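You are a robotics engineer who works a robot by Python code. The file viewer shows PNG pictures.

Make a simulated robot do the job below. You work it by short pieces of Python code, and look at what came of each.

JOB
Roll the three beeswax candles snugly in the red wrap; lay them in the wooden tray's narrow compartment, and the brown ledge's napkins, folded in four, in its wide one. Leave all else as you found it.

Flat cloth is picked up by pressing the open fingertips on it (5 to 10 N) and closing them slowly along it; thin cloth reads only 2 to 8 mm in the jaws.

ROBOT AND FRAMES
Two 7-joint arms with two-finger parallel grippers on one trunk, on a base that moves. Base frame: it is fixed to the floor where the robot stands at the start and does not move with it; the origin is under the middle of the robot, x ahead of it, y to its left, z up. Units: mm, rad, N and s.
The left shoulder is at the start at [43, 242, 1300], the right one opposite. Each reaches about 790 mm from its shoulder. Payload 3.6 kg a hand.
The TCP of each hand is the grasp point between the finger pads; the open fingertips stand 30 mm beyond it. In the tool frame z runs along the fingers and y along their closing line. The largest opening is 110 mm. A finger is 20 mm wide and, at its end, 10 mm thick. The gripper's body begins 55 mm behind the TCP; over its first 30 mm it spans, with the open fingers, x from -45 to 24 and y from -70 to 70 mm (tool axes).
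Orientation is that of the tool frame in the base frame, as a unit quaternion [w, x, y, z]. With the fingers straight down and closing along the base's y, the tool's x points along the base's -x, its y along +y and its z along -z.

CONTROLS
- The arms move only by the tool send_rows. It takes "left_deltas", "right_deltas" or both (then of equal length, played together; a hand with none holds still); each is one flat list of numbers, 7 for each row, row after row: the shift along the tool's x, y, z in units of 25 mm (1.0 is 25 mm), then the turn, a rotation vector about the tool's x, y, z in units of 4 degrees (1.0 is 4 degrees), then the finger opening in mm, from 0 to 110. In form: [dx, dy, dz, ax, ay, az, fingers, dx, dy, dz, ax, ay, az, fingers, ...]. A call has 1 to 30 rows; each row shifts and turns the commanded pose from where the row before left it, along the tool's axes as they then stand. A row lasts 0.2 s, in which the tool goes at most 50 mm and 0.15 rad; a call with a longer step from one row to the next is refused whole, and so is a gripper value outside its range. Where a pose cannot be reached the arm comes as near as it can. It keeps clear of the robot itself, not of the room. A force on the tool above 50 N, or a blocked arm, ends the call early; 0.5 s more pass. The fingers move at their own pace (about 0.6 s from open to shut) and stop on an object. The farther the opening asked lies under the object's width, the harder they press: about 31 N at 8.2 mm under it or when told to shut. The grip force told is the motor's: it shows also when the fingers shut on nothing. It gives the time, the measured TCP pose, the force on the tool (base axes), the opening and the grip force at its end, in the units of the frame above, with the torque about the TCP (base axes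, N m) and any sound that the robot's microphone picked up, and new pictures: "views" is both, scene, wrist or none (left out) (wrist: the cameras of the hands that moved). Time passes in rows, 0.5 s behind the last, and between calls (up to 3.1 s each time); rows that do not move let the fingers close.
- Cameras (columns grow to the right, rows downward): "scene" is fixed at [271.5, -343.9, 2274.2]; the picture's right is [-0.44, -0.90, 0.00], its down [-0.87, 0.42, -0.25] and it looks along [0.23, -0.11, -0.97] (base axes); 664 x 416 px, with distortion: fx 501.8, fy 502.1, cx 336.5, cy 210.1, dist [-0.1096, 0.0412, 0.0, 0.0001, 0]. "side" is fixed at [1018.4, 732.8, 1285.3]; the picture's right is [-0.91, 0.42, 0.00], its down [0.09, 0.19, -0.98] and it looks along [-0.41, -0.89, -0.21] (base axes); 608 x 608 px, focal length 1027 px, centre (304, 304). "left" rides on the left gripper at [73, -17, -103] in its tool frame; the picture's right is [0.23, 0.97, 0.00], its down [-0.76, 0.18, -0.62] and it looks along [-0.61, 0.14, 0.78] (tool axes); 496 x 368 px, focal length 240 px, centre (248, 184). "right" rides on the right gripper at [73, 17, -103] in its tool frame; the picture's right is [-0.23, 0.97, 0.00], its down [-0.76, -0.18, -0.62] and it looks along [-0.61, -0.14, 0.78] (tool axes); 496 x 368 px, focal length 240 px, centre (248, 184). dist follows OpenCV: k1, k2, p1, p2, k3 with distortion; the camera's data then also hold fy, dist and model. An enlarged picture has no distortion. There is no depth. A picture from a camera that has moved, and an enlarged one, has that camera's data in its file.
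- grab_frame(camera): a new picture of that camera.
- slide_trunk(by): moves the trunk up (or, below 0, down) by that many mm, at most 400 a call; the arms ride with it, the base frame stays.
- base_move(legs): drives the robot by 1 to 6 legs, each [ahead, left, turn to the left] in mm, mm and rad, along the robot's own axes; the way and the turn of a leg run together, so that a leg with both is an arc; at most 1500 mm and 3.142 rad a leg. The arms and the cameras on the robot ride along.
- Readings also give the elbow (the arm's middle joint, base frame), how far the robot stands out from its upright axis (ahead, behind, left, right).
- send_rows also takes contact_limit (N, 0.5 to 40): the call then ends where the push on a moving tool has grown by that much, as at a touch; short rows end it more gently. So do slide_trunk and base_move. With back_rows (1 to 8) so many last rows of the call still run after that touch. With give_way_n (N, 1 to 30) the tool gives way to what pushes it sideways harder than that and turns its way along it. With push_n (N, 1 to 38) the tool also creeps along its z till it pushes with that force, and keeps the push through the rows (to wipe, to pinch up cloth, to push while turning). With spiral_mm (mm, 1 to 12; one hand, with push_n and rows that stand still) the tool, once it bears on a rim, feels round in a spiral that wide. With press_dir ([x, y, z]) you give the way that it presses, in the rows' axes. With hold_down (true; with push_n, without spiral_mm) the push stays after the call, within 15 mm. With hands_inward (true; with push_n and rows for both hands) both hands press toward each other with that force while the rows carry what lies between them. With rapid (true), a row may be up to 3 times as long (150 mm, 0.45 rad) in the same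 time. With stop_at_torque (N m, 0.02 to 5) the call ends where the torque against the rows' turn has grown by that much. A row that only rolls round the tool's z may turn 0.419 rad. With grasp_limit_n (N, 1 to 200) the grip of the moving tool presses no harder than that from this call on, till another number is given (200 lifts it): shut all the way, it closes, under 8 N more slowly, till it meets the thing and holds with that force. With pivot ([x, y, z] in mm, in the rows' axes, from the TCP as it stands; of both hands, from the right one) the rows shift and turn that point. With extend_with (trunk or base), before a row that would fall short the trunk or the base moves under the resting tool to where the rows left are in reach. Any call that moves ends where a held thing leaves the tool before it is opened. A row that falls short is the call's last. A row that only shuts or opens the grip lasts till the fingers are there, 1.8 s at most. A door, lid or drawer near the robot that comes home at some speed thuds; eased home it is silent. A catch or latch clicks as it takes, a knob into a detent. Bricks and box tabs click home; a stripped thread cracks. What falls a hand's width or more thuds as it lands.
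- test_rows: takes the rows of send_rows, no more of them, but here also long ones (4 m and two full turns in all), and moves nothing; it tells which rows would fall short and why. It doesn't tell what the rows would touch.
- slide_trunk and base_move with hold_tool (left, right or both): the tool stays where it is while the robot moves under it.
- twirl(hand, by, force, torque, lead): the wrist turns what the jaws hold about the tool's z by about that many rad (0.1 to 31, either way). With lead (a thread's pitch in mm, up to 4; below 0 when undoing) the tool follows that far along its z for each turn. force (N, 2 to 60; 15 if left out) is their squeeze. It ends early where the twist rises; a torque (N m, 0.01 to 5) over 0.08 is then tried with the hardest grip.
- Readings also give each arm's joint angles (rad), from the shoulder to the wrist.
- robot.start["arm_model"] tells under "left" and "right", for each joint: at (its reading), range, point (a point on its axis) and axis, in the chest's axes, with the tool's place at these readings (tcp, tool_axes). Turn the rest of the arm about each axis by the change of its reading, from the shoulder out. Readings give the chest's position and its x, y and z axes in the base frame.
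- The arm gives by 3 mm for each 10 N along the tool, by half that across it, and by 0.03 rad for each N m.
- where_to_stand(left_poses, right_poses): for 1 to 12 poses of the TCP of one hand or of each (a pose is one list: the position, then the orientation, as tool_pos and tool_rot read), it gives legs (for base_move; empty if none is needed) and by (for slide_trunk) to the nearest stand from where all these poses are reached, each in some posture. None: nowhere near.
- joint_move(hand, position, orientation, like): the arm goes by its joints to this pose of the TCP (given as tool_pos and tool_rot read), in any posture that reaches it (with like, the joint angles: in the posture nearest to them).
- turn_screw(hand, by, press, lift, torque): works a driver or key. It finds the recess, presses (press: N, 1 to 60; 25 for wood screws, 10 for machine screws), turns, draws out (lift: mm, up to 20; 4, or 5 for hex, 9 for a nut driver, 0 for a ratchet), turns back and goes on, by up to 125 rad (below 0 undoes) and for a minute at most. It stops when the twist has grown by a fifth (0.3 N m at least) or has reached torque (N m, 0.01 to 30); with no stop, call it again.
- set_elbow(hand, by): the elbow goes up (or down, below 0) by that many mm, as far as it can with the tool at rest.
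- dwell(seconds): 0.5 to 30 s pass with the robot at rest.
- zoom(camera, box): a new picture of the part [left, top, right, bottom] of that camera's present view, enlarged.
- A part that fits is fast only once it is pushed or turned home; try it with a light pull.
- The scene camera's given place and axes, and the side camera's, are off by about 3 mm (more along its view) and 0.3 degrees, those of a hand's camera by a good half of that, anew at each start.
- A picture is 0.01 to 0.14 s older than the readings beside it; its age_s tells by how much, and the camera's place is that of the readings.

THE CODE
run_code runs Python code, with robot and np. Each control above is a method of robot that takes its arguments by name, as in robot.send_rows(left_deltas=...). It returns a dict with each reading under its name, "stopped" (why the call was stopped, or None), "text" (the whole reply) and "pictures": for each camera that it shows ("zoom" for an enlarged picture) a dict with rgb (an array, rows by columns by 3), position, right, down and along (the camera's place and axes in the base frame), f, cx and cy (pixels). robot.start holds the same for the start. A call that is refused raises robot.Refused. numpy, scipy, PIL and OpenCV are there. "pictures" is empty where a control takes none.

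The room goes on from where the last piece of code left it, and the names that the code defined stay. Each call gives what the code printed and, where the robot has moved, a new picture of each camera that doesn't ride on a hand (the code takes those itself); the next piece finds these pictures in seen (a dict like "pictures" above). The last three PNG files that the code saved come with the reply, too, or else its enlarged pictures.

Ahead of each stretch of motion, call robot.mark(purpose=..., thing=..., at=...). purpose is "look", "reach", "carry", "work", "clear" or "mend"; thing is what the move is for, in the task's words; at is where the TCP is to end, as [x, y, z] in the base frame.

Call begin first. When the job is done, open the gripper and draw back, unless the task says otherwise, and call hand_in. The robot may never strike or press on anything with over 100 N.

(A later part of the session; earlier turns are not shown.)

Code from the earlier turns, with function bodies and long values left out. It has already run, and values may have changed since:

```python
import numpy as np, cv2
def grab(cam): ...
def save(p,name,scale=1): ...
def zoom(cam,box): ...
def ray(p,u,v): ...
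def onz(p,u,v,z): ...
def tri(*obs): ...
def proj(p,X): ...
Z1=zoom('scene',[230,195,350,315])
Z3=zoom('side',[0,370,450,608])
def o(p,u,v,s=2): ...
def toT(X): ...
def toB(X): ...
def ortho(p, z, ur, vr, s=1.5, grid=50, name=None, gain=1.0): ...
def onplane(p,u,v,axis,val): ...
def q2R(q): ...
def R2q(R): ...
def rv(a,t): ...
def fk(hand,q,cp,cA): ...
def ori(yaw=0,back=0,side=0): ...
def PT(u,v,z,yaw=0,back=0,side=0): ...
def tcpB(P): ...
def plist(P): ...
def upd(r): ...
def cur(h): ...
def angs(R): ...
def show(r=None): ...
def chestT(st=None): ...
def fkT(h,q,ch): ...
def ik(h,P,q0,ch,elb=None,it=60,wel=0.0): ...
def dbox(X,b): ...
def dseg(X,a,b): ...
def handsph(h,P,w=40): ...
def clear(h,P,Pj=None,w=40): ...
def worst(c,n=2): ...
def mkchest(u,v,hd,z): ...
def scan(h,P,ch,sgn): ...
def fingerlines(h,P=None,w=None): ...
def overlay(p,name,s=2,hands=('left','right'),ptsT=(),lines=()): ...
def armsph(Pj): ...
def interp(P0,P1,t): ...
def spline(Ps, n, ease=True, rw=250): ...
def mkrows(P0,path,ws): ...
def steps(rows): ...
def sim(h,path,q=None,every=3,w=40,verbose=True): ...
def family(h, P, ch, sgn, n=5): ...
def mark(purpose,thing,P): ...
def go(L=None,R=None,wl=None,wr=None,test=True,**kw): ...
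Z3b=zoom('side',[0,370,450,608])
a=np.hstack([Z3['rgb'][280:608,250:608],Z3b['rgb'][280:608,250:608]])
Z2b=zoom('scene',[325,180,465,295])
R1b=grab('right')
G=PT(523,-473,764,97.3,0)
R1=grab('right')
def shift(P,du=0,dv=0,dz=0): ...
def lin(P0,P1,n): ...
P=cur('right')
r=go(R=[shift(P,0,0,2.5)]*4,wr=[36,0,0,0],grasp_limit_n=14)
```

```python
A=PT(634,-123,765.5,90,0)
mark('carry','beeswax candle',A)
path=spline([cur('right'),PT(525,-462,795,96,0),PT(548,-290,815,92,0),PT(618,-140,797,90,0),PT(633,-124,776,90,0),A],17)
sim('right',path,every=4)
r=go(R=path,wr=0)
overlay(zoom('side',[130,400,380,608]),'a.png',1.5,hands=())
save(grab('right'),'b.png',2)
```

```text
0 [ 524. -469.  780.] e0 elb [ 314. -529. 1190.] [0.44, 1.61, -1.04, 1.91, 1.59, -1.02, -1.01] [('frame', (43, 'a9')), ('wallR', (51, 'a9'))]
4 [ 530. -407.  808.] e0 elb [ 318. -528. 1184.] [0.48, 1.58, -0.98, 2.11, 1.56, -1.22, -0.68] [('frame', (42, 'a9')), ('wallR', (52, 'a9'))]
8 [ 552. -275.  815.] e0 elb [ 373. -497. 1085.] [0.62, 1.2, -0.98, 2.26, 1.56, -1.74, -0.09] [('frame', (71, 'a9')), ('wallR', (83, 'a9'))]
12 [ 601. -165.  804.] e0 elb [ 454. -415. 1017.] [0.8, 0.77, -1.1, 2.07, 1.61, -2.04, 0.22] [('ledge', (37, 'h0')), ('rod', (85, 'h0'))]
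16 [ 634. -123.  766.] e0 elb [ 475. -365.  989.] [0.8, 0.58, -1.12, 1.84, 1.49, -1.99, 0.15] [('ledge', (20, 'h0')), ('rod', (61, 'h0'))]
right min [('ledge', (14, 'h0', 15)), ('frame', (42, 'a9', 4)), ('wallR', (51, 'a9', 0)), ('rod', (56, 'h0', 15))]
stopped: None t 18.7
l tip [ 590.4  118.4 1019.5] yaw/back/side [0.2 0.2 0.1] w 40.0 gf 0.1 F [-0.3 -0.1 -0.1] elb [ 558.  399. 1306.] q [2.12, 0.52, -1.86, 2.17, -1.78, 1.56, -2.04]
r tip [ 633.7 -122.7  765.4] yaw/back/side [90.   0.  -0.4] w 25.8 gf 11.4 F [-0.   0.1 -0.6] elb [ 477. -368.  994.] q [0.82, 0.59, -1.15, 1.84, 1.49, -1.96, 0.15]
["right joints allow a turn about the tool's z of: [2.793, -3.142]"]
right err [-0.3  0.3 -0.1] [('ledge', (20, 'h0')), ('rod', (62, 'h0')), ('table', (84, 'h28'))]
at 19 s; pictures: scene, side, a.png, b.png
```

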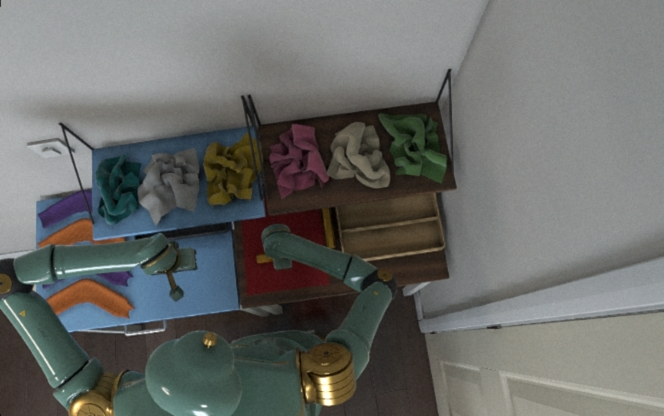

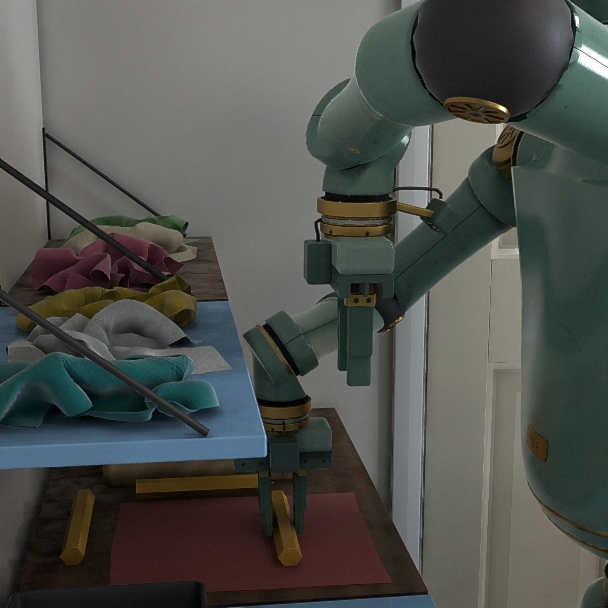

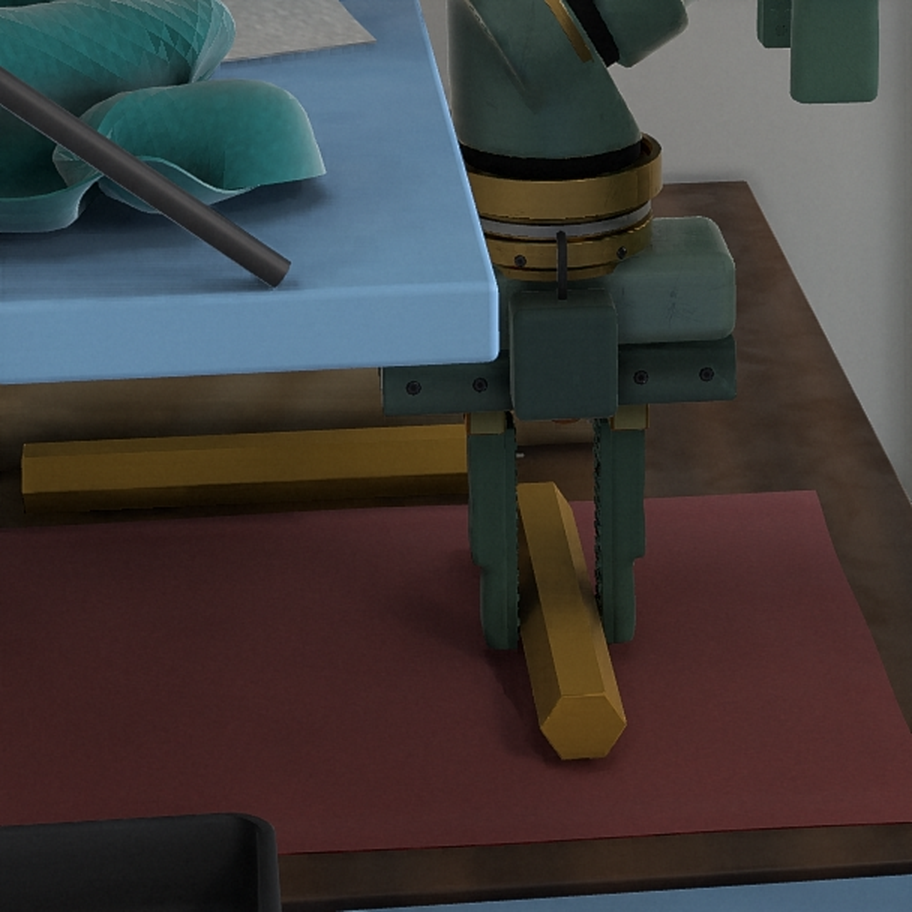

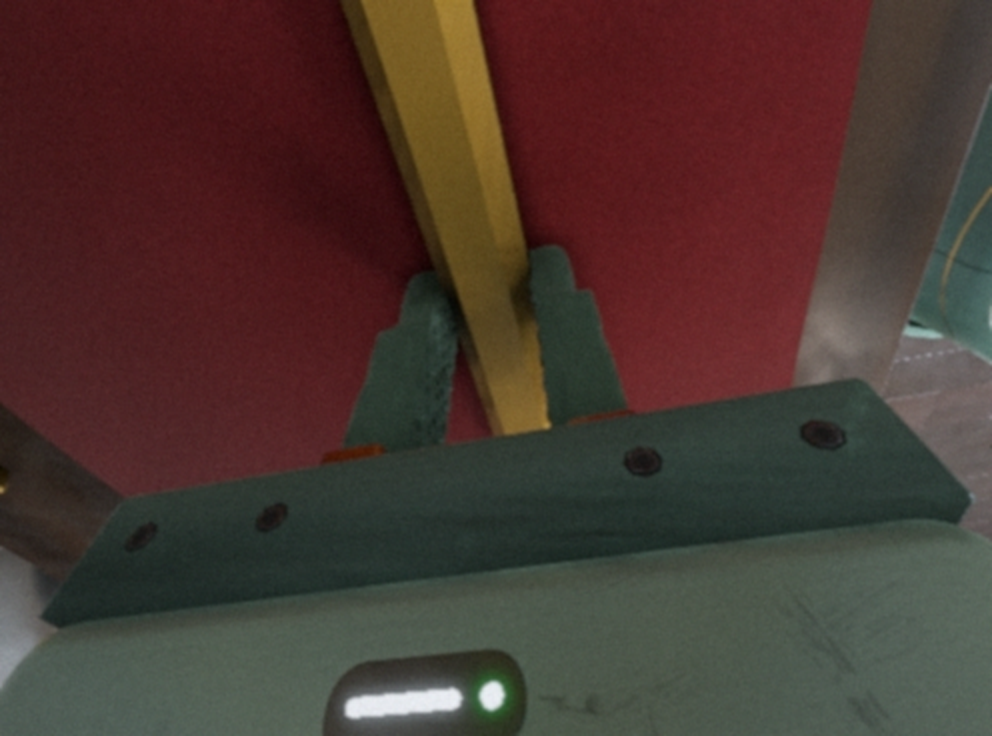

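```python
print([toT(onz(Z1,a/2,b/2,777.5)) for a,b in[(937,352),(967,350),(903,95),(933,92)]],[toT(onz(Z1,a/2,b/2,797)) for a,b in[(979,85),(1030,440)]])
print([onplane(Z3,a/2,b/2,1,-263) for a,b in[(369,878),(724,863)]])
P=cur('right')
r=go(R=[shift(P,0,0,-1.5)]*3,wr=[0,36,36])
P=cur('right')
G=PT(712,-267,800,0,25)
mark('reach','beeswax candle',PT(720,-267,767,0,25))
path=spline([P,PT(633,-123,790,90,2),PT(645,-165,812,65,12),PT(690,-250,812,10,23),G],15)
sim('right',path,every=4)
r=go(R=path,wr=36)
R2=grab('right');overlay(R2,'a.png',2,hands=('right',));ortho(R2,777.5,(600,820),(-340,-80),s=3,grid=20,name='b.png')
```

```text
[array([ 640.3, -264.8,  777.5]), array([ 639.3, -278. ,  777.5]), array([ 758.6, -266.4,  777.5]), array([ 758. , -279.9,  777.5])] [array([ 753.1, -300.2,  797. ]), array([ 592.6, -298.8,  797. ])]
[array([ 809.3, -263. ,  778.2]), array([ 638.4, -263. ,  777.4])]
stopped: None t 19.5
l tip [ 590.4  118.4 1019.4] yaw/back/side [0.2 0.2 0.1] w 40.0 gf 0.1 F [-0.2  0.  -0.2] elb [ 558.  400. 1305.] q [2.12, 0.52, -1.86, 2.17, -1.78, 1.56, -2.04]
r tip [ 634.2 -123.   763.9] yaw/back/side [90.  -0.1  0.1] w 35.8 gf 0.0 F [-0.1  0.2  0.1] elb [ 479. -367.  993.] q [0.82, 0.58, -1.16, 1.83, 1.49, -1.97, 0.15]
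["right joints allow a turn about the tool's z of: [2.793, -3.142]"]
right err [ 0.5 -0.3 -0. ] [('ledge', (21, 'h0')), ('rod', (62, 'h0')), ('table', (83, 'h27'))]
0 [ 633. -123.  783.] e0 elb [ 481. -372. 1000.] [0.84, 0.61, -1.15, 1.9, 1.53, -2.01, 0.21] [('ledge', (15, 'h0')), ('rod', (58, 'h0'))]
4 [ 643. -158.  812.] e0 elb [ 457. -409. 1013.] [0.8, 0.75, -1.09, 2.07, 1.4, -1.95, 0.55] [('ledge', (36, 'h0')), ('rod', (82, 'h0'))]
8 [ 663. -209.  812.] e0 elb [ 418. -443. 1021.] [0.66, 0.89, -0.95, 2.1, 1.22, -1.74, 0.9] [('ledge', (42, 'h0')), ('tray', (106, 'h9'))]
12 [ 692. -252.  812.] e0 elb [ 399. -455. 1025.] [0.57, 0.94, -0.83, 2.05, 1.1, -1.59, 1.21] [('ledge', (35, 'h0')), ('tray', (85, 'h27'))]
14 [ 712. -267.  800.] e0 elb [ 397. -452. 1019.] [0.55, 0.92, -0.79, 1.96, 1.04, -1.49, 1.26] [('ledge', (26, 'h0')), ('tray', (69, 'h27'))]
right min [('ledge', (15, 'h0', 0)), ('rod', (58, 'h0', 0)), ('tray', (69, 'h27', 14)), ('table', (102, 'h28', 0))]
stopped: None t 23.1
l tip [ 590.4  118.4 1019.5] yaw/back/side [0.2 0.2 0.1] w 40.0 gf 0.0 F [-0.2 -0.1 -0.1] elb [ 558.  400. 1305.] q [2.12, 0.52, -1.86, 2.17, -1.78, 1.56, -2.04]
r tip [ 711.8 -267.   799.6] yaw/back/side [ 0.4 25.1 -0.3] w 35.8 gf 0.0 F [ 0.1  0.4 -0.2] elb [ 395. -452. 1018.] q [0.54, 0.92, -0.78, 1.96, 1.04, -1.49, 1.25]
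["right joints allow a turn about the tool's z of: [2.618, -4.538]"]
right err [-0.2  0.  -0.4] [('ledge', (26, 'h0')), ('tray', (69, 'h27')), ('table', (111, 'h27'))]
at 23 s; pictures: scene, side, a.png, b.png
```

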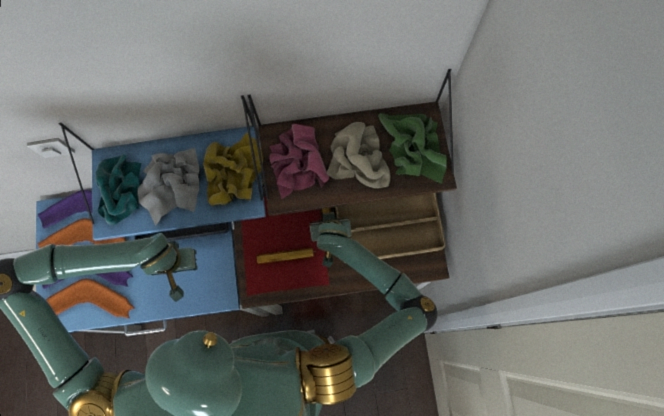

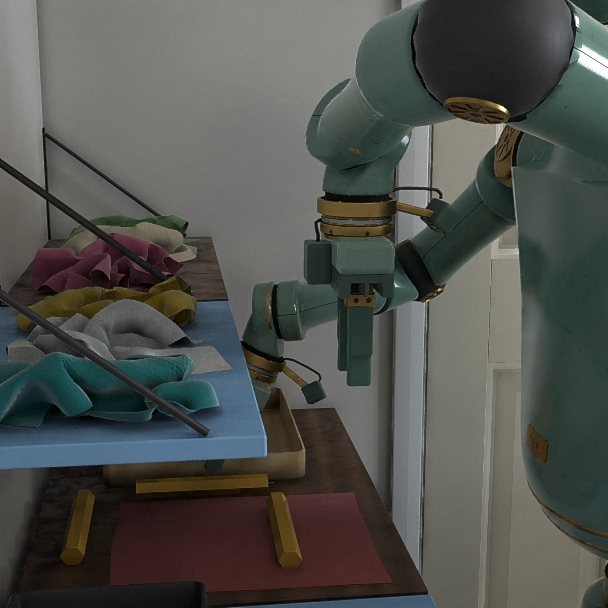

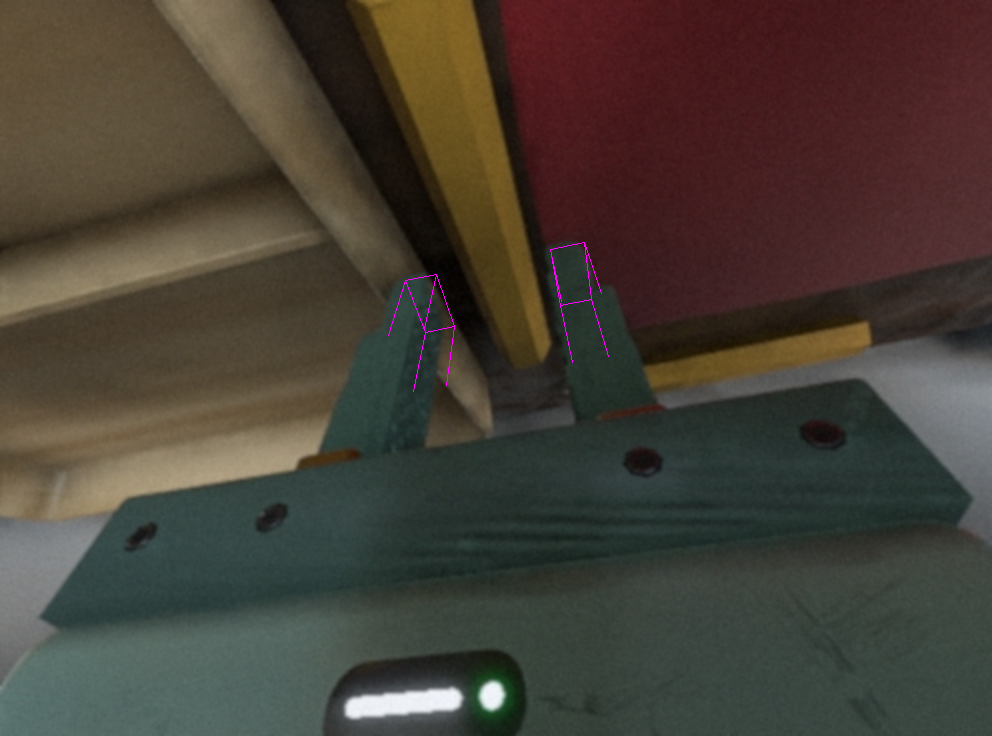

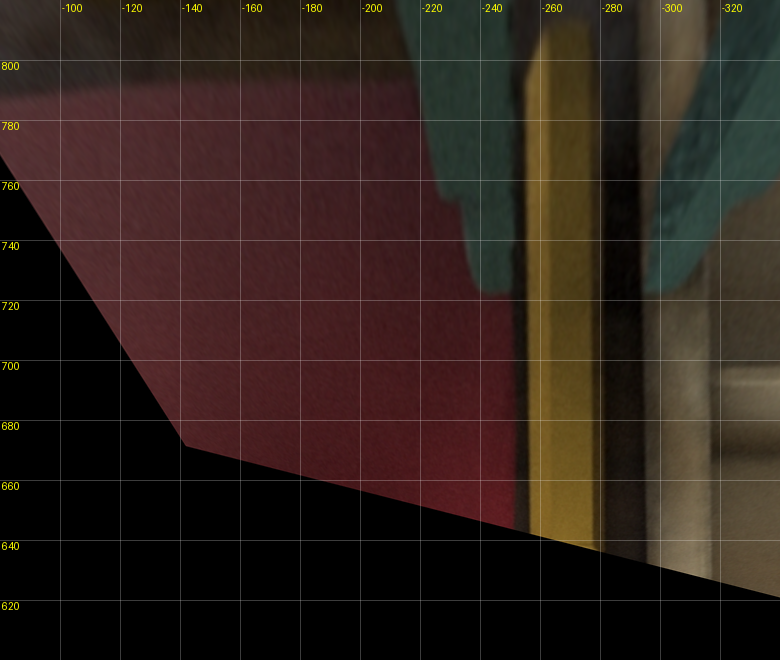

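```python
G=PT(722,-267.3,767.5,0,25)
r=go(R=lin(cur('right'),G,7),wr=32,contact_limit=3)
if not r['stopped']:
    r=go(R=[cur('right')]*3,wr=0)
save(grab('right'),'a.png',2)
overlay(zoom('side',[130,400,380,608]),'b.png',1.5,hands=())
```

```text
stopped: stopped in row 7 (right hand): the force on the tool changed by as much as was asked; the commanded pose now lies on the row's line, as far along as the tool got t 24.9
l tip [ 590.1  118.5 1019.5] yaw/back/side [0.2 0.2 0.1] w 40.0 gf 0.1 F [-0.2  0.  -0.1] elb [ 558.  400. 1305.] q [2.12, 0.52, -1.86, 2.17, -1.78, 1.56, -2.04]
r tip [ 718.8 -267.5  778. ] yaw/back/side [-0.2 25.   0.1] w 31.8 gf 0.3 F [-0.3  0.   2.2] elb [ 397. -443. 1008.] q [0.53, 0.88, -0.79, 1.88, 0.99, -1.44, 1.22]
["right joints allow a turn about the tool's z of: [2.618, -4.538]", "stopped in row 7 (right hand): the force on the tool changed by as much as was asked; the commanded pose now lies on the row's line, as far along as the tool got"]
right err [-3.2 -0.2 10.5] [('ledge', (31, 'h0')), ('tray', (47, 'h27')), ('table', (89, 'h28'))]
at 25 s; pictures: scene, side, a.png, b.png
```

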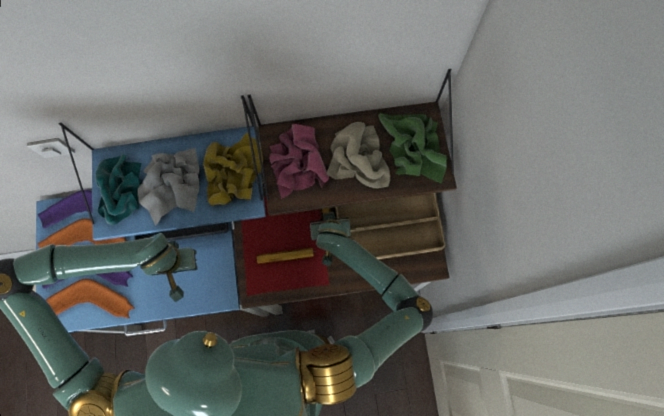

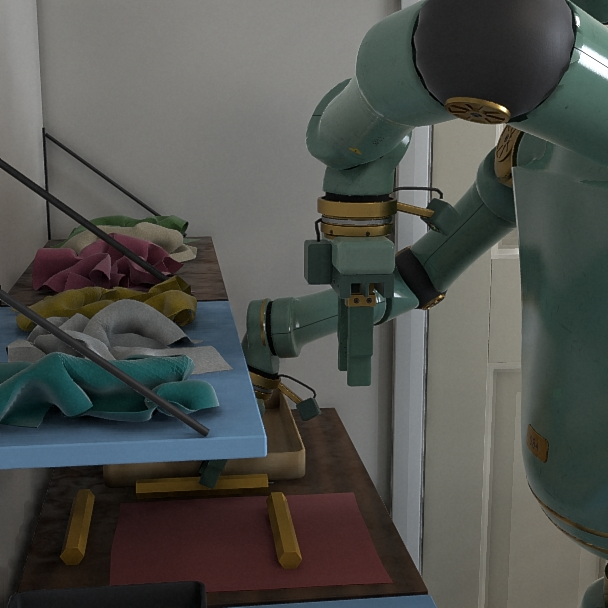

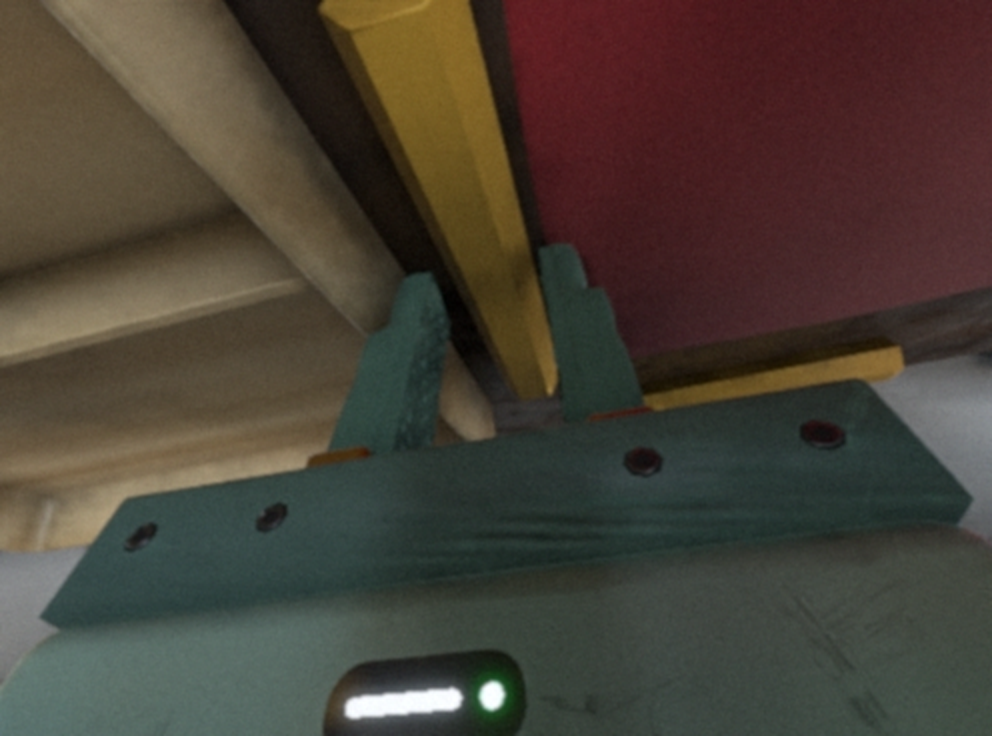

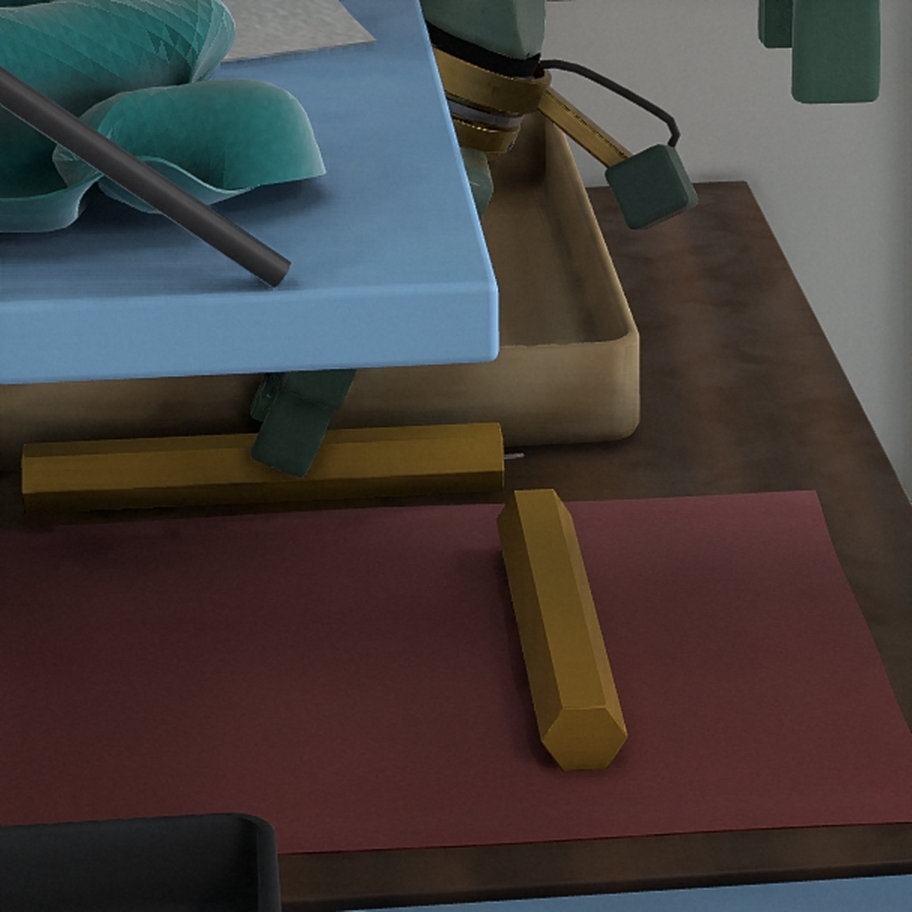

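```python
P=cur('right')
G=PT(722,-264.3,767.5,0,25)
r=go(R=[shift(P,0,3.2,0.5)]+lin(shift(P,0,3.2,0.5),G,3),wr=32,contact_limit=3)
if cur('right')[0][2]<770:
    r=go(R=[cur('right')]*3,wr=0)
save(grab('right'),'a.png',2)
```

```text
stopped: None t 26.3
l tip [ 590.4  118.4 1019.5] yaw/back/side [0.2 0.2 0.1] w 40.0 gf 0.1 F [-0.1  0.1 -0.1] elb [ 558.  400. 1305.] q [2.12, 0.52, -1.86, 2.17, -1.78, 1.56, -2.04]
r tip [ 721.4 -263.7  767.3] yaw/back/side [-0.2 25.   0. ] w 31.8 gf 0.1 F [-0.1  0.3  0.1] elb [ 399. -437. 1002.] q [0.53, 0.85, -0.8, 1.85, 0.96, -1.42, 1.2]
["right joints allow a turn about the tool's z of: [2.618, -4.538]"]
right err [-0.6  0.6 -0.2] [('ledge', (37, 'h0')), ('tray', (37, 'h27')), ('table', (78, 'h27'))]
stopped: None t 27.4
l tip [ 590.4  118.4 1019.4] yaw/back/side [0.2 0.2 0.1] w 40.0 gf 0.1 F [-0.1  0.1 -0.1] elb [ 558.  400. 1305.] q [2.12, 0.52, -1.86, 2.17, -1.78, 1.56, -2.04]
r tip [ 721.5 -263.6  767.8] yaw/back/side [-0.2 25.   0. ] w 25.8 gf 11.9 F [1.1 0.4 1.8] elb [ 399. -437. 1002.] q [0.53, 0.85, -0.8, 1.85, 0.96, -1.42, 1.2]
["right joints allow a turn about the tool's z of: [2.618, -4.538]"]
right err [0.1 0.  0.5] [('ledge', (36, 'h0')), ('tray', (38, 'h27')), ('table', (79, 'h27'))]
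at 27 s; pictures: scene, side, a.png
```

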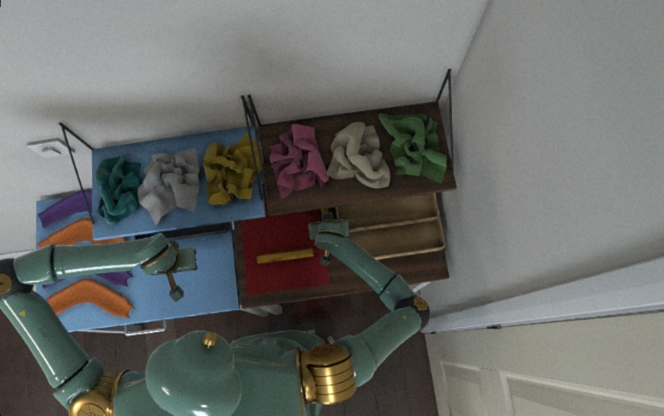

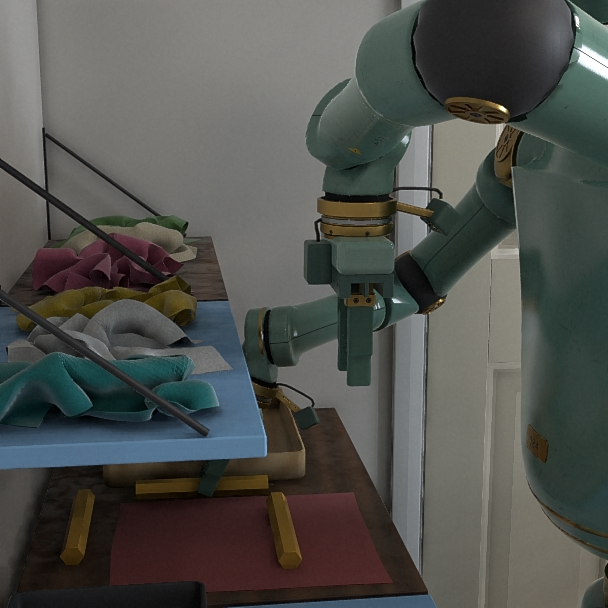

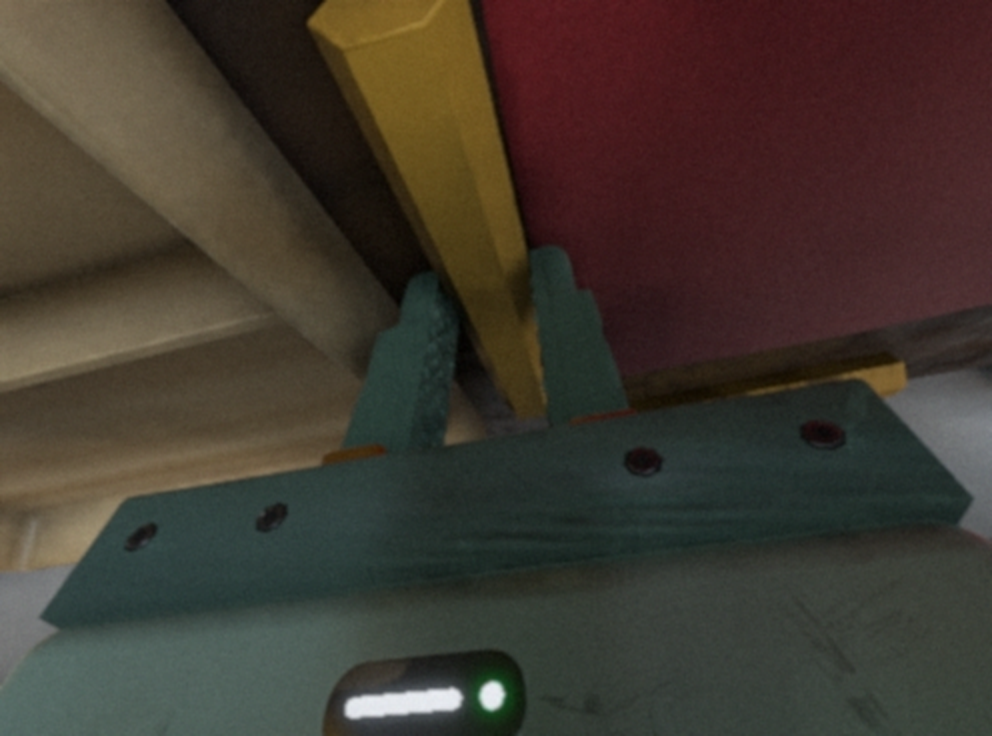

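```python
def PY(u,v,z,psi,lean,back=0):
    # lean about the closing line, then turn about the upright, then lean back
    return (np.array([u,v,z],float),rv([0,1,0],-np.radians(back))@rv([0,0,1],np.radians(psi))@ori(0,lean,0))
C=PY(675,-122,769,90,25,3)
mark('carry','beeswax candle',C)
path=spline([cur('right'),PY(716,-255,793,0,25),PY(700,-205,803,25,25,4),PY(688,-150,803,70,25,14),PY(678,-124,792,90,25,12),PY(675,-122,776,90,25,5),C],17)
sim('right',path,every=2)
# the held candle against tray and first candle
Pg=cur('right');ends=[Pg[1].T@(np.array([u,-263.6,772.3])-Pg[0]) for u in np.linspace(630,806,9)]
for i,P in enumerate(path):
    X=P[0]+np.array(ends)@P[1].T
    print(i,round((dbox(X,([580,-611,755],[870,-298,803]))-13).min()),round((dseg(X,[634,-38,773],[634,-208,773])-26).min()),round(X[:,2].min()-772),end=' | ')
```

```text
0 [ 718. -259.  786.] e0 elb [ 401. -440. 1007.] [0.54, 0.87, -0.79, 1.91, 1.0, -1.48, 1.24] [('ledge', (27, 'h0')), ('tray', (56, 'h27'))]
2 [ 711. -242.  798.] e0 elb [ 399. -445. 1012.] [0.55, 0.89, -0.8, 1.97, 1.02, -1.46, 1.16] [('ledge', (31, 'h0')), ('tray', (70, 'h9'))]
4 [ 702. -214.  803.] e0 elb [ 398. -448. 1014.] [0.55, 0.9, -0.84, 2.02, 1.01, -1.37, 0.95] [('ledge', (40, 'h0')), ('tray', (75, 'h9'))]
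6 [ 697. -191.  803.] e0 elb [ 399. -449. 1017.] [0.57, 0.91, -0.88, 2.03, 1.02, -1.27, 0.67] [('ledge', (46, 'h0')), ('tray', (81, 'h9'))]
8 [ 693. -173.  803.] e0 elb [ 404. -451. 1022.] [0.6, 0.92, -0.93, 2.01, 1.07, -1.17, 0.36] [('ledge', (45, 'h0')), ('tray', (72, 'h3'))]
10 [ 689. -155.  803.] e0 elb [ 412. -450. 1026.] [0.65, 0.92, -0.99, 1.99, 1.14, -1.11, 0.04] [('ledge', (41, 'h0')), ('tray', (68, 'h3'))]
12 [ 683. -136.  800.] e0 elb [ 430. -441. 1027.] [0.73, 0.88, -1.05, 1.94, 1.29, -1.15, -0.22] [('ledge', (27, 'h0')), ('tray', (73, 'h3'))]
14 [ 678. -124.  791.] e0 elb [ 446. -429. 1025.] [0.79, 0.83, -1.1, 1.87, 1.42, -1.22, -0.4] [('ledge', (15, 'h0')), ('tray', (73, 'h3'))]
16 [ 675. -122.  769.] e0 elb [ 461. -414. 1020.] [0.83, 0.77, -1.13, 1.72, 1.58, -1.29, -0.45] [('ledge', (15, 'h0')), ('tray', (59, 'h3'))]
right min [('ledge', (12, 'h0', 15)), ('tray', (56, 'h27', 0)), ('table', (78, 'h28', 16)), ('rod', (83, 'h0', 16))]
0 26 28 18 | 1 30 28 27 | 2 32 26 29 | 3 36 21 30 | 4 40 17 30 | 5 41 13 29 | 6 42 11 28 | 7 41 10 27 | 8 42 10 27 | 9 43 12 27 | 10 46 14 27 | 11 51 18 29 | 12 59 20 29 | 13 66 22 27 | 14 70 22 23 | 15 71 16 13 | 16 72 14 1 |
at 27 s; pictures: none, as the robot has not moved
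```

```python
r=go(R=path,wr=0)
overlay(zoom('side',[130,400,380,608]),'a.png',1.5,hands=())
save(grab('right'),'b.png',2)
```

```text
stopped: None t 31.3
l tip [ 590.4  118.3 1019.5] yaw/back/side [0.2 0.2 0.1] w 40.0 gf 0.0 F [-0.1 -0.  -0.1] elb [ 558.  400. 1305.] q [2.12, 0.52, -1.86, 2.17, -1.78, 1.56, -2.04]
r tip [ 674.6 -122.2  768.4] yaw/back/side [ 91.2   2.4 -25. ] w 25.8 gf 11.2 F [0.  0.2 0.2] elb [ 460. -413. 1019.] q [0.83, 0.76, -1.12, 1.72, 1.59, -1.3, -0.45]
["right joints allow a turn about the tool's z of: [3.316, -2.443]"]
right err [-0.4 -0.2 -0.6] [('ledge', (15, 'h0')), ('tray', (59, 'h3')), ('table', (78, 'h28'))]
at 31 s; pictures: scene, side, a.png, b.png
```

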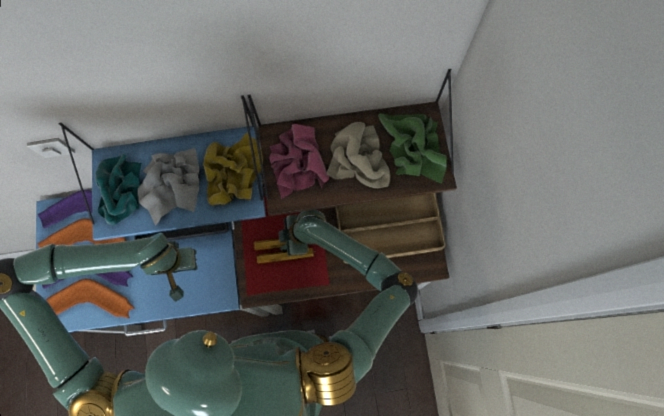

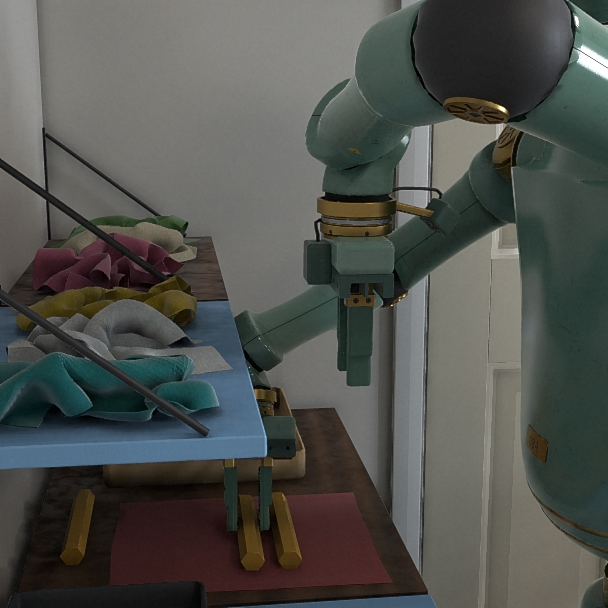

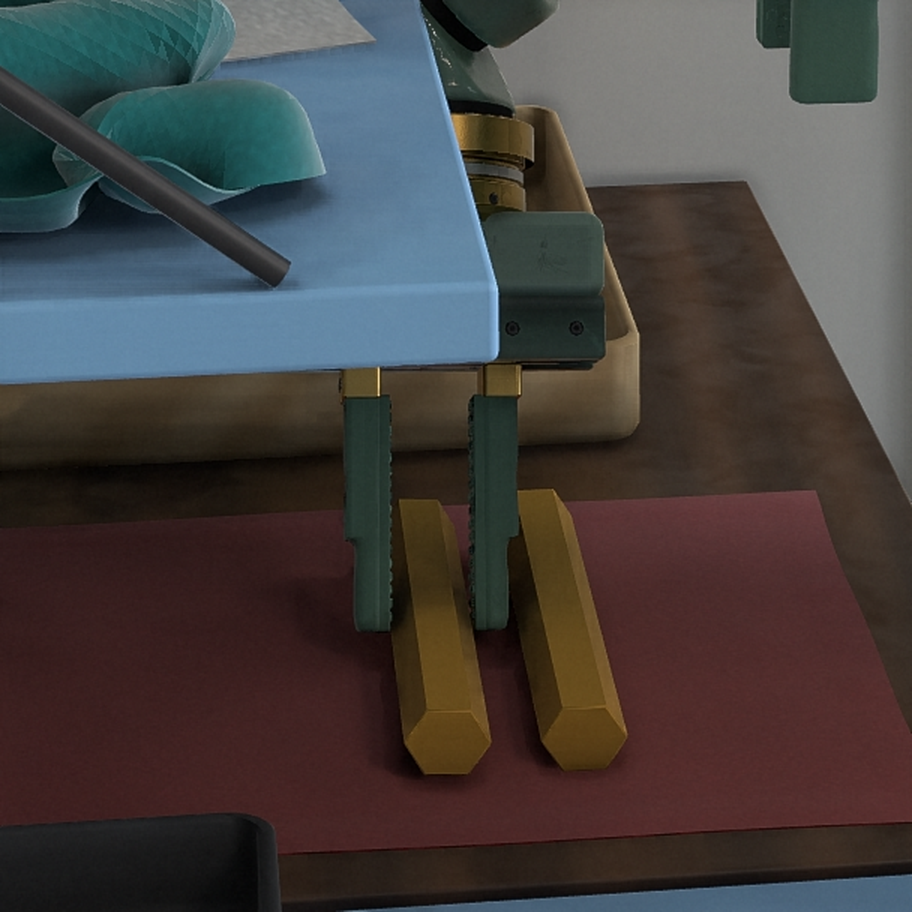

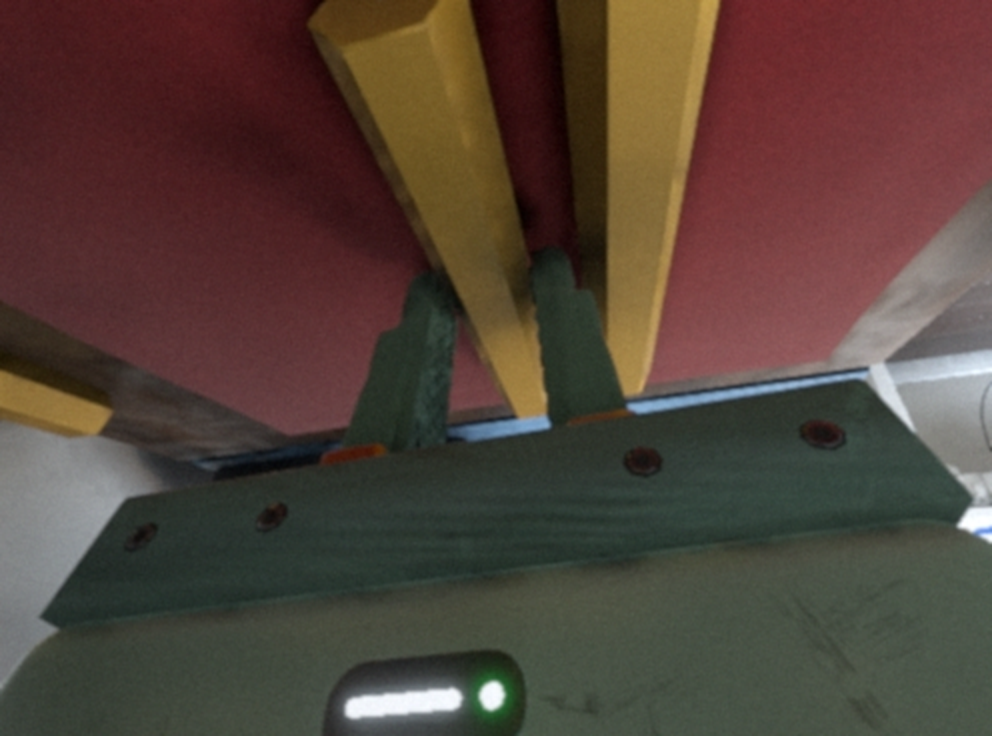

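```python
P=cur('right')
mark('work','beeswax candles',PY(647,-122,770,90,35))
path=[P,P,PY(674,-122,782,90,29,3),PY(672,-122,795,90,34,5),PY(664,-122,797,90,35,4),PY(657,-122,796,90,35,2),PY(656,-122,785,90,35,0),PY(656,-122,774,90,35,0),PY(656,-122,770,90,35,0),PY(656,-122,770,90,35,0)]
ws=[31,31,31,31,55,80,80,80,80,80]
# insert a hold so the fingers only spread once they are above the candles
path=path[:4]+[path[3]]+path[4:6]+[path[5]]+path[6:];ws=ws[:4]+[34]+ws[4:6]+[80]+ws[6:]
sim('right',path,verbose=False)
r=go(R=path,wr=ws)
overlay(zoom('side',[170,440,330,600]),'a.png',1.2,hands=())
```

```text
right min [('ledge', (10, 'h0', 2)), ('tray', (32, 'h3', 10)), ('table', (64, 'h3', 10)), ('rod', (83, 'h0', 0))]
stopped: None t 34.1
l tip [ 590.5  118.4 1019.4] yaw/back/side [0.2 0.2 0.1] w 40.0 gf 0.0 F [ 0.   0.  -0.2] elb [ 558.  400. 1305.] q [2.12, 0.52, -1.86, 2.17, -1.78, 1.56, -2.04]
r tip [ 656.4 -122.4  770. ] yaw/back/side [ 89.9   0.  -35.1] w 80.0 gf 0.1 F [-0.   0.1  0. ] elb [ 438. -428. 1016.] q [0.74, 0.82, -1.05, 1.71, 1.76, -1.18, -0.66]
["right joints allow a turn about the tool's z of: [3.665, -2.269]"]
right err [ 0.4 -0.4  0. ] [('tray', (32, 'h3')), ('ledge', (35, 'h0')), ('table', (64, 'h3'))]
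at 34 s; pictures: scene, side, a.png
```

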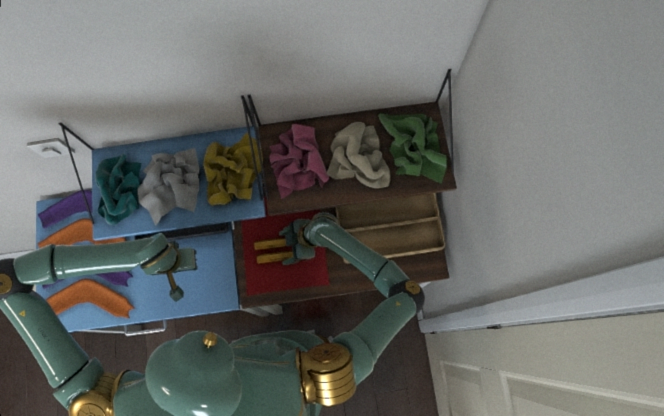

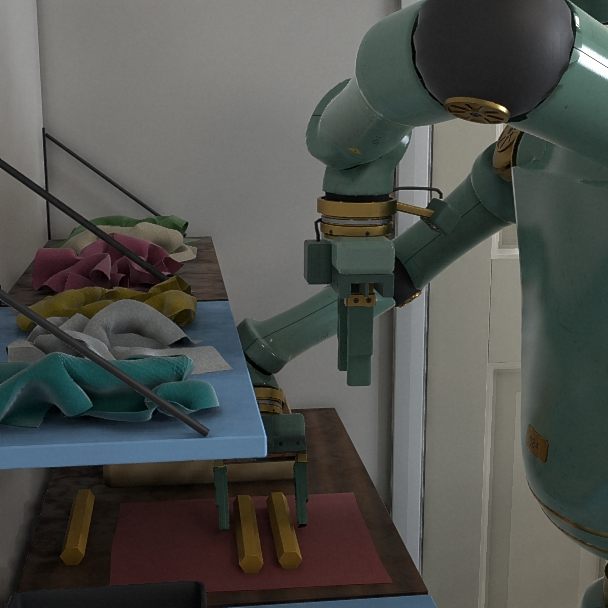

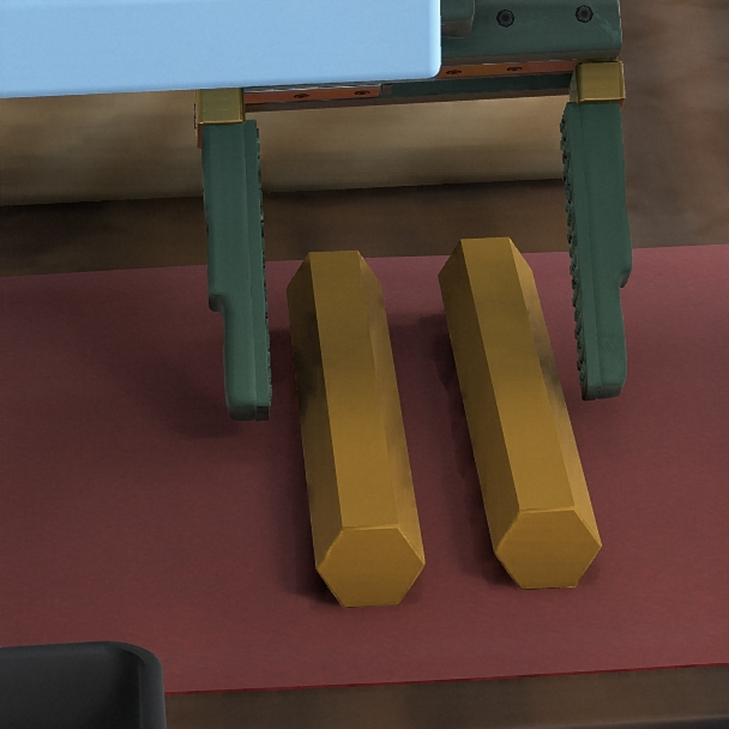

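```python
P=cur('right')
ws=[74,69,65,61,57,53,53]
path=[(np.array([621.3+w/2 if w<70 else 655.5,-122,770]),P[1]) for w in ws]
r=go(R=path,wr=ws)
overlay(zoom('side',[170,440,330,600]),'a.png',1.2,hands=())
save(grab('right'),'b.png',2)
```

```text
stopped: None t 36.1
l tip [ 590.4  118.4 1019.4] yaw/back/side [0.2 0.2 0.1] w 40.0 gf 0.1 F [-0.1  0.1 -0.2] elb [ 558.  400. 1305.] q [2.12, 0.52, -1.86, 2.17, -1.78, 1.56, -2.04]
r tip [ 647.7 -121.7  769.8] yaw/back/side [ 89.7   0.1 -35.1] w 53.2 gf 0.2 F [0.5 0.2 0.2] elb [ 433. -431. 1016.] q [0.72, 0.84, -1.05, 1.74, 1.74, -1.17, -0.65]
["right joints allow a turn about the tool's z of: [3.665, -2.269]"]
right err [-0.1  0.3 -0.2] [('tray', (32, 'h3')), ('ledge', (39, 'h0')), ('table', (64, 'h3'))]
at 36 s; pictures: scene, side, a.png, b.png
```

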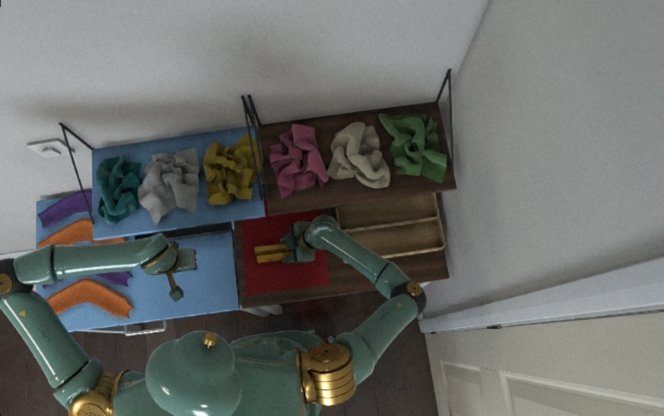

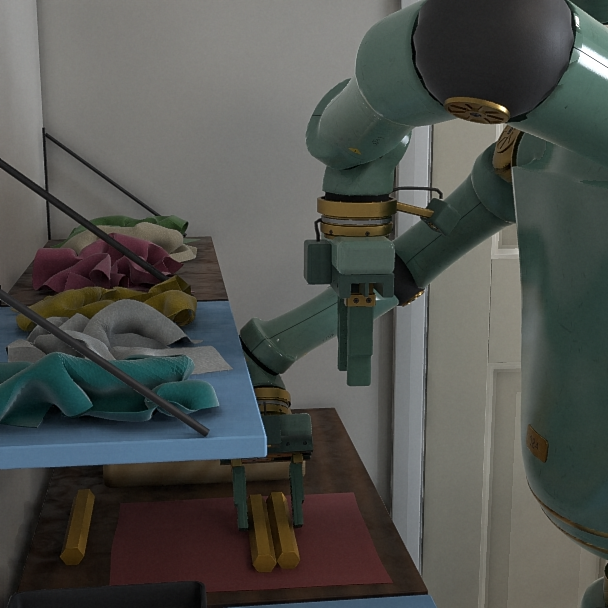

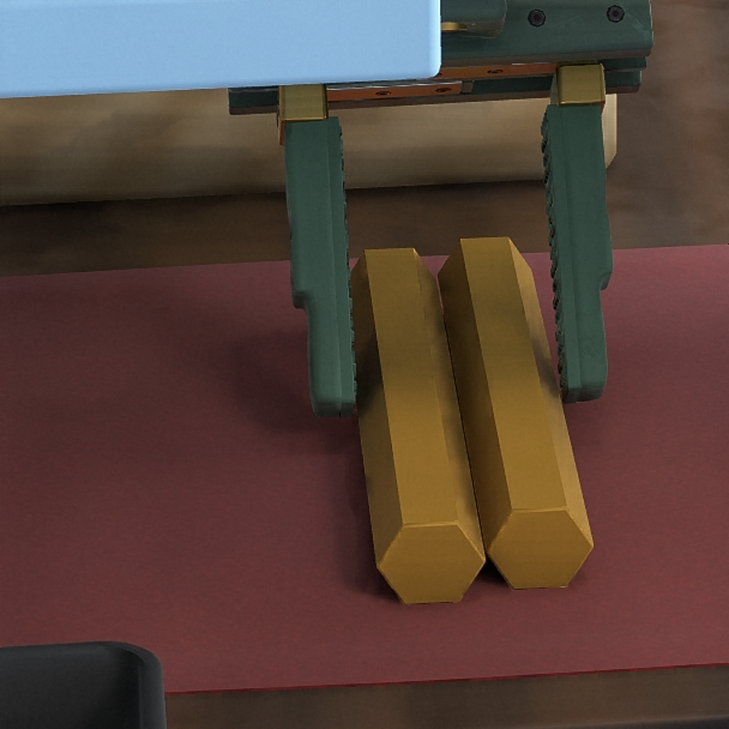

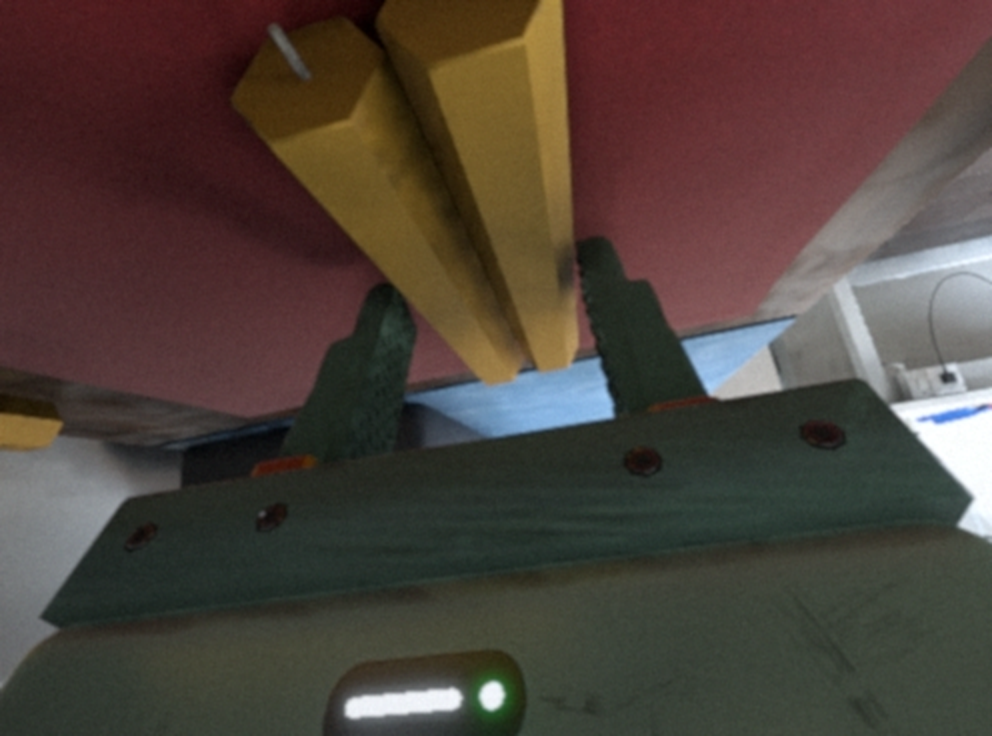

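```python
P=cur('right')
mark('reach','beeswax candle',PT(872,-166,773,90,30))
path=[P]+spline([P,PY(648,-122,797,90,35,3),PY(700,-135,808,90,24,22),PY(790,-158,800,90,8,38),PT(852,-166,792,90,39)],16)
sim('right',path,every=3)
r=go(R=path,wr=[60]*6+list(np.linspace(58,38,11)))
R3=grab('right');overlay(R3,'a.png',2,hands=('right',));ortho(R3,783.5,(780,940),(-290,-50),s=4,grid=20,name='b.png')
overlay(zoom('side',[30,430,200,600]),'c.png',1.2,hands=('right',))
```

```text
0 [ 648. -122.  770.] e0 elb [ 433. -431. 1016.] [0.72, 0.84, -1.05, 1.74, 1.74, -1.17, -0.65] [('tray', (32, 'h3')), ('ledge', (39, 'h0'))]
3 [ 649. -122.  800.] e0 elb [ 428. -444. 1029.] [0.73, 0.9, -1.04, 1.88, 1.64, -1.15, -0.56] [('ledge', (24, 'h0')), ('tray', (60, 'h3'))]
6 [ 682. -130.  807.] e0 elb [ 430. -442. 1028.] [0.73, 0.89, -1.04, 1.94, 1.34, -1.14, -0.44] [('ledge', (23, 'h0')), ('tray', (76, 'h3'))]
9 [ 735. -145.  806.] e0 elb [ 440. -424. 1014.] [0.74, 0.81, -1.03, 1.9, 1.01, -1.18, -0.33] [('ledge', (18, 'h0')), ('tray', (83, 'h3'))]
12 [ 796. -159.  799.] e0 elb [ 460. -392.  998.] [0.76, 0.68, -1.03, 1.74, 0.74, -1.22, -0.27] [('ledge', (14, 'h0')), ('rod', (66, 'h0'))]
15 [ 842. -165.  793.] e0 elb [ 487. -359.  996.] [0.84, 0.56, -1.04, 1.53, 0.7, -1.25, -0.29] [('ledge', (13, 'h0')), ('rod', (43, 'h0'))]
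16 [ 852. -166.  792.] e0 elb [ 494. -351.  997.] [0.86, 0.53, -1.05, 1.48, 0.68, -1.25, -0.29] [('ledge', (15, 'h0')), ('rod', (40, 'h0'))]
right min [('ledge', (10, 'h0', 13)), ('tray', (32, 'h3', 0)), ('rod', (40, 'h0', 16)), ('table', (64, 'h3', 0))]
stopped: None t 40.3
l tip [ 590.4  118.3 1019.5] yaw/back/side [0.2 0.2 0.1] w 40.0 gf 0.0 F [ 0.   0.  -0.1] elb [ 558.  400. 1305.] q [2.12, 0.52, -1.86, 2.17, -1.78, 1.56, -2.04]
r tip [ 851.5 -164.4  793. ] yaw/back/side [90.4 39.3 -0.2] w 38.2 gf 0.2 F [-0.5  0.2  0.1] elb [ 492. -352.  996.] q [0.86, 0.53, -1.04, 1.49, 0.68, -1.25, -0.3]
["right joints allow a turn about the tool's z of: [3.316, -3.665]"]
right err [-0.5  1.6  1. ] [('ledge', (15, 'h0')), ('rod', (39, 'h0')), ('table', (66, 'h23'))]
at 40 s; pictures: scene, side, a.png, b.png, c.png
```

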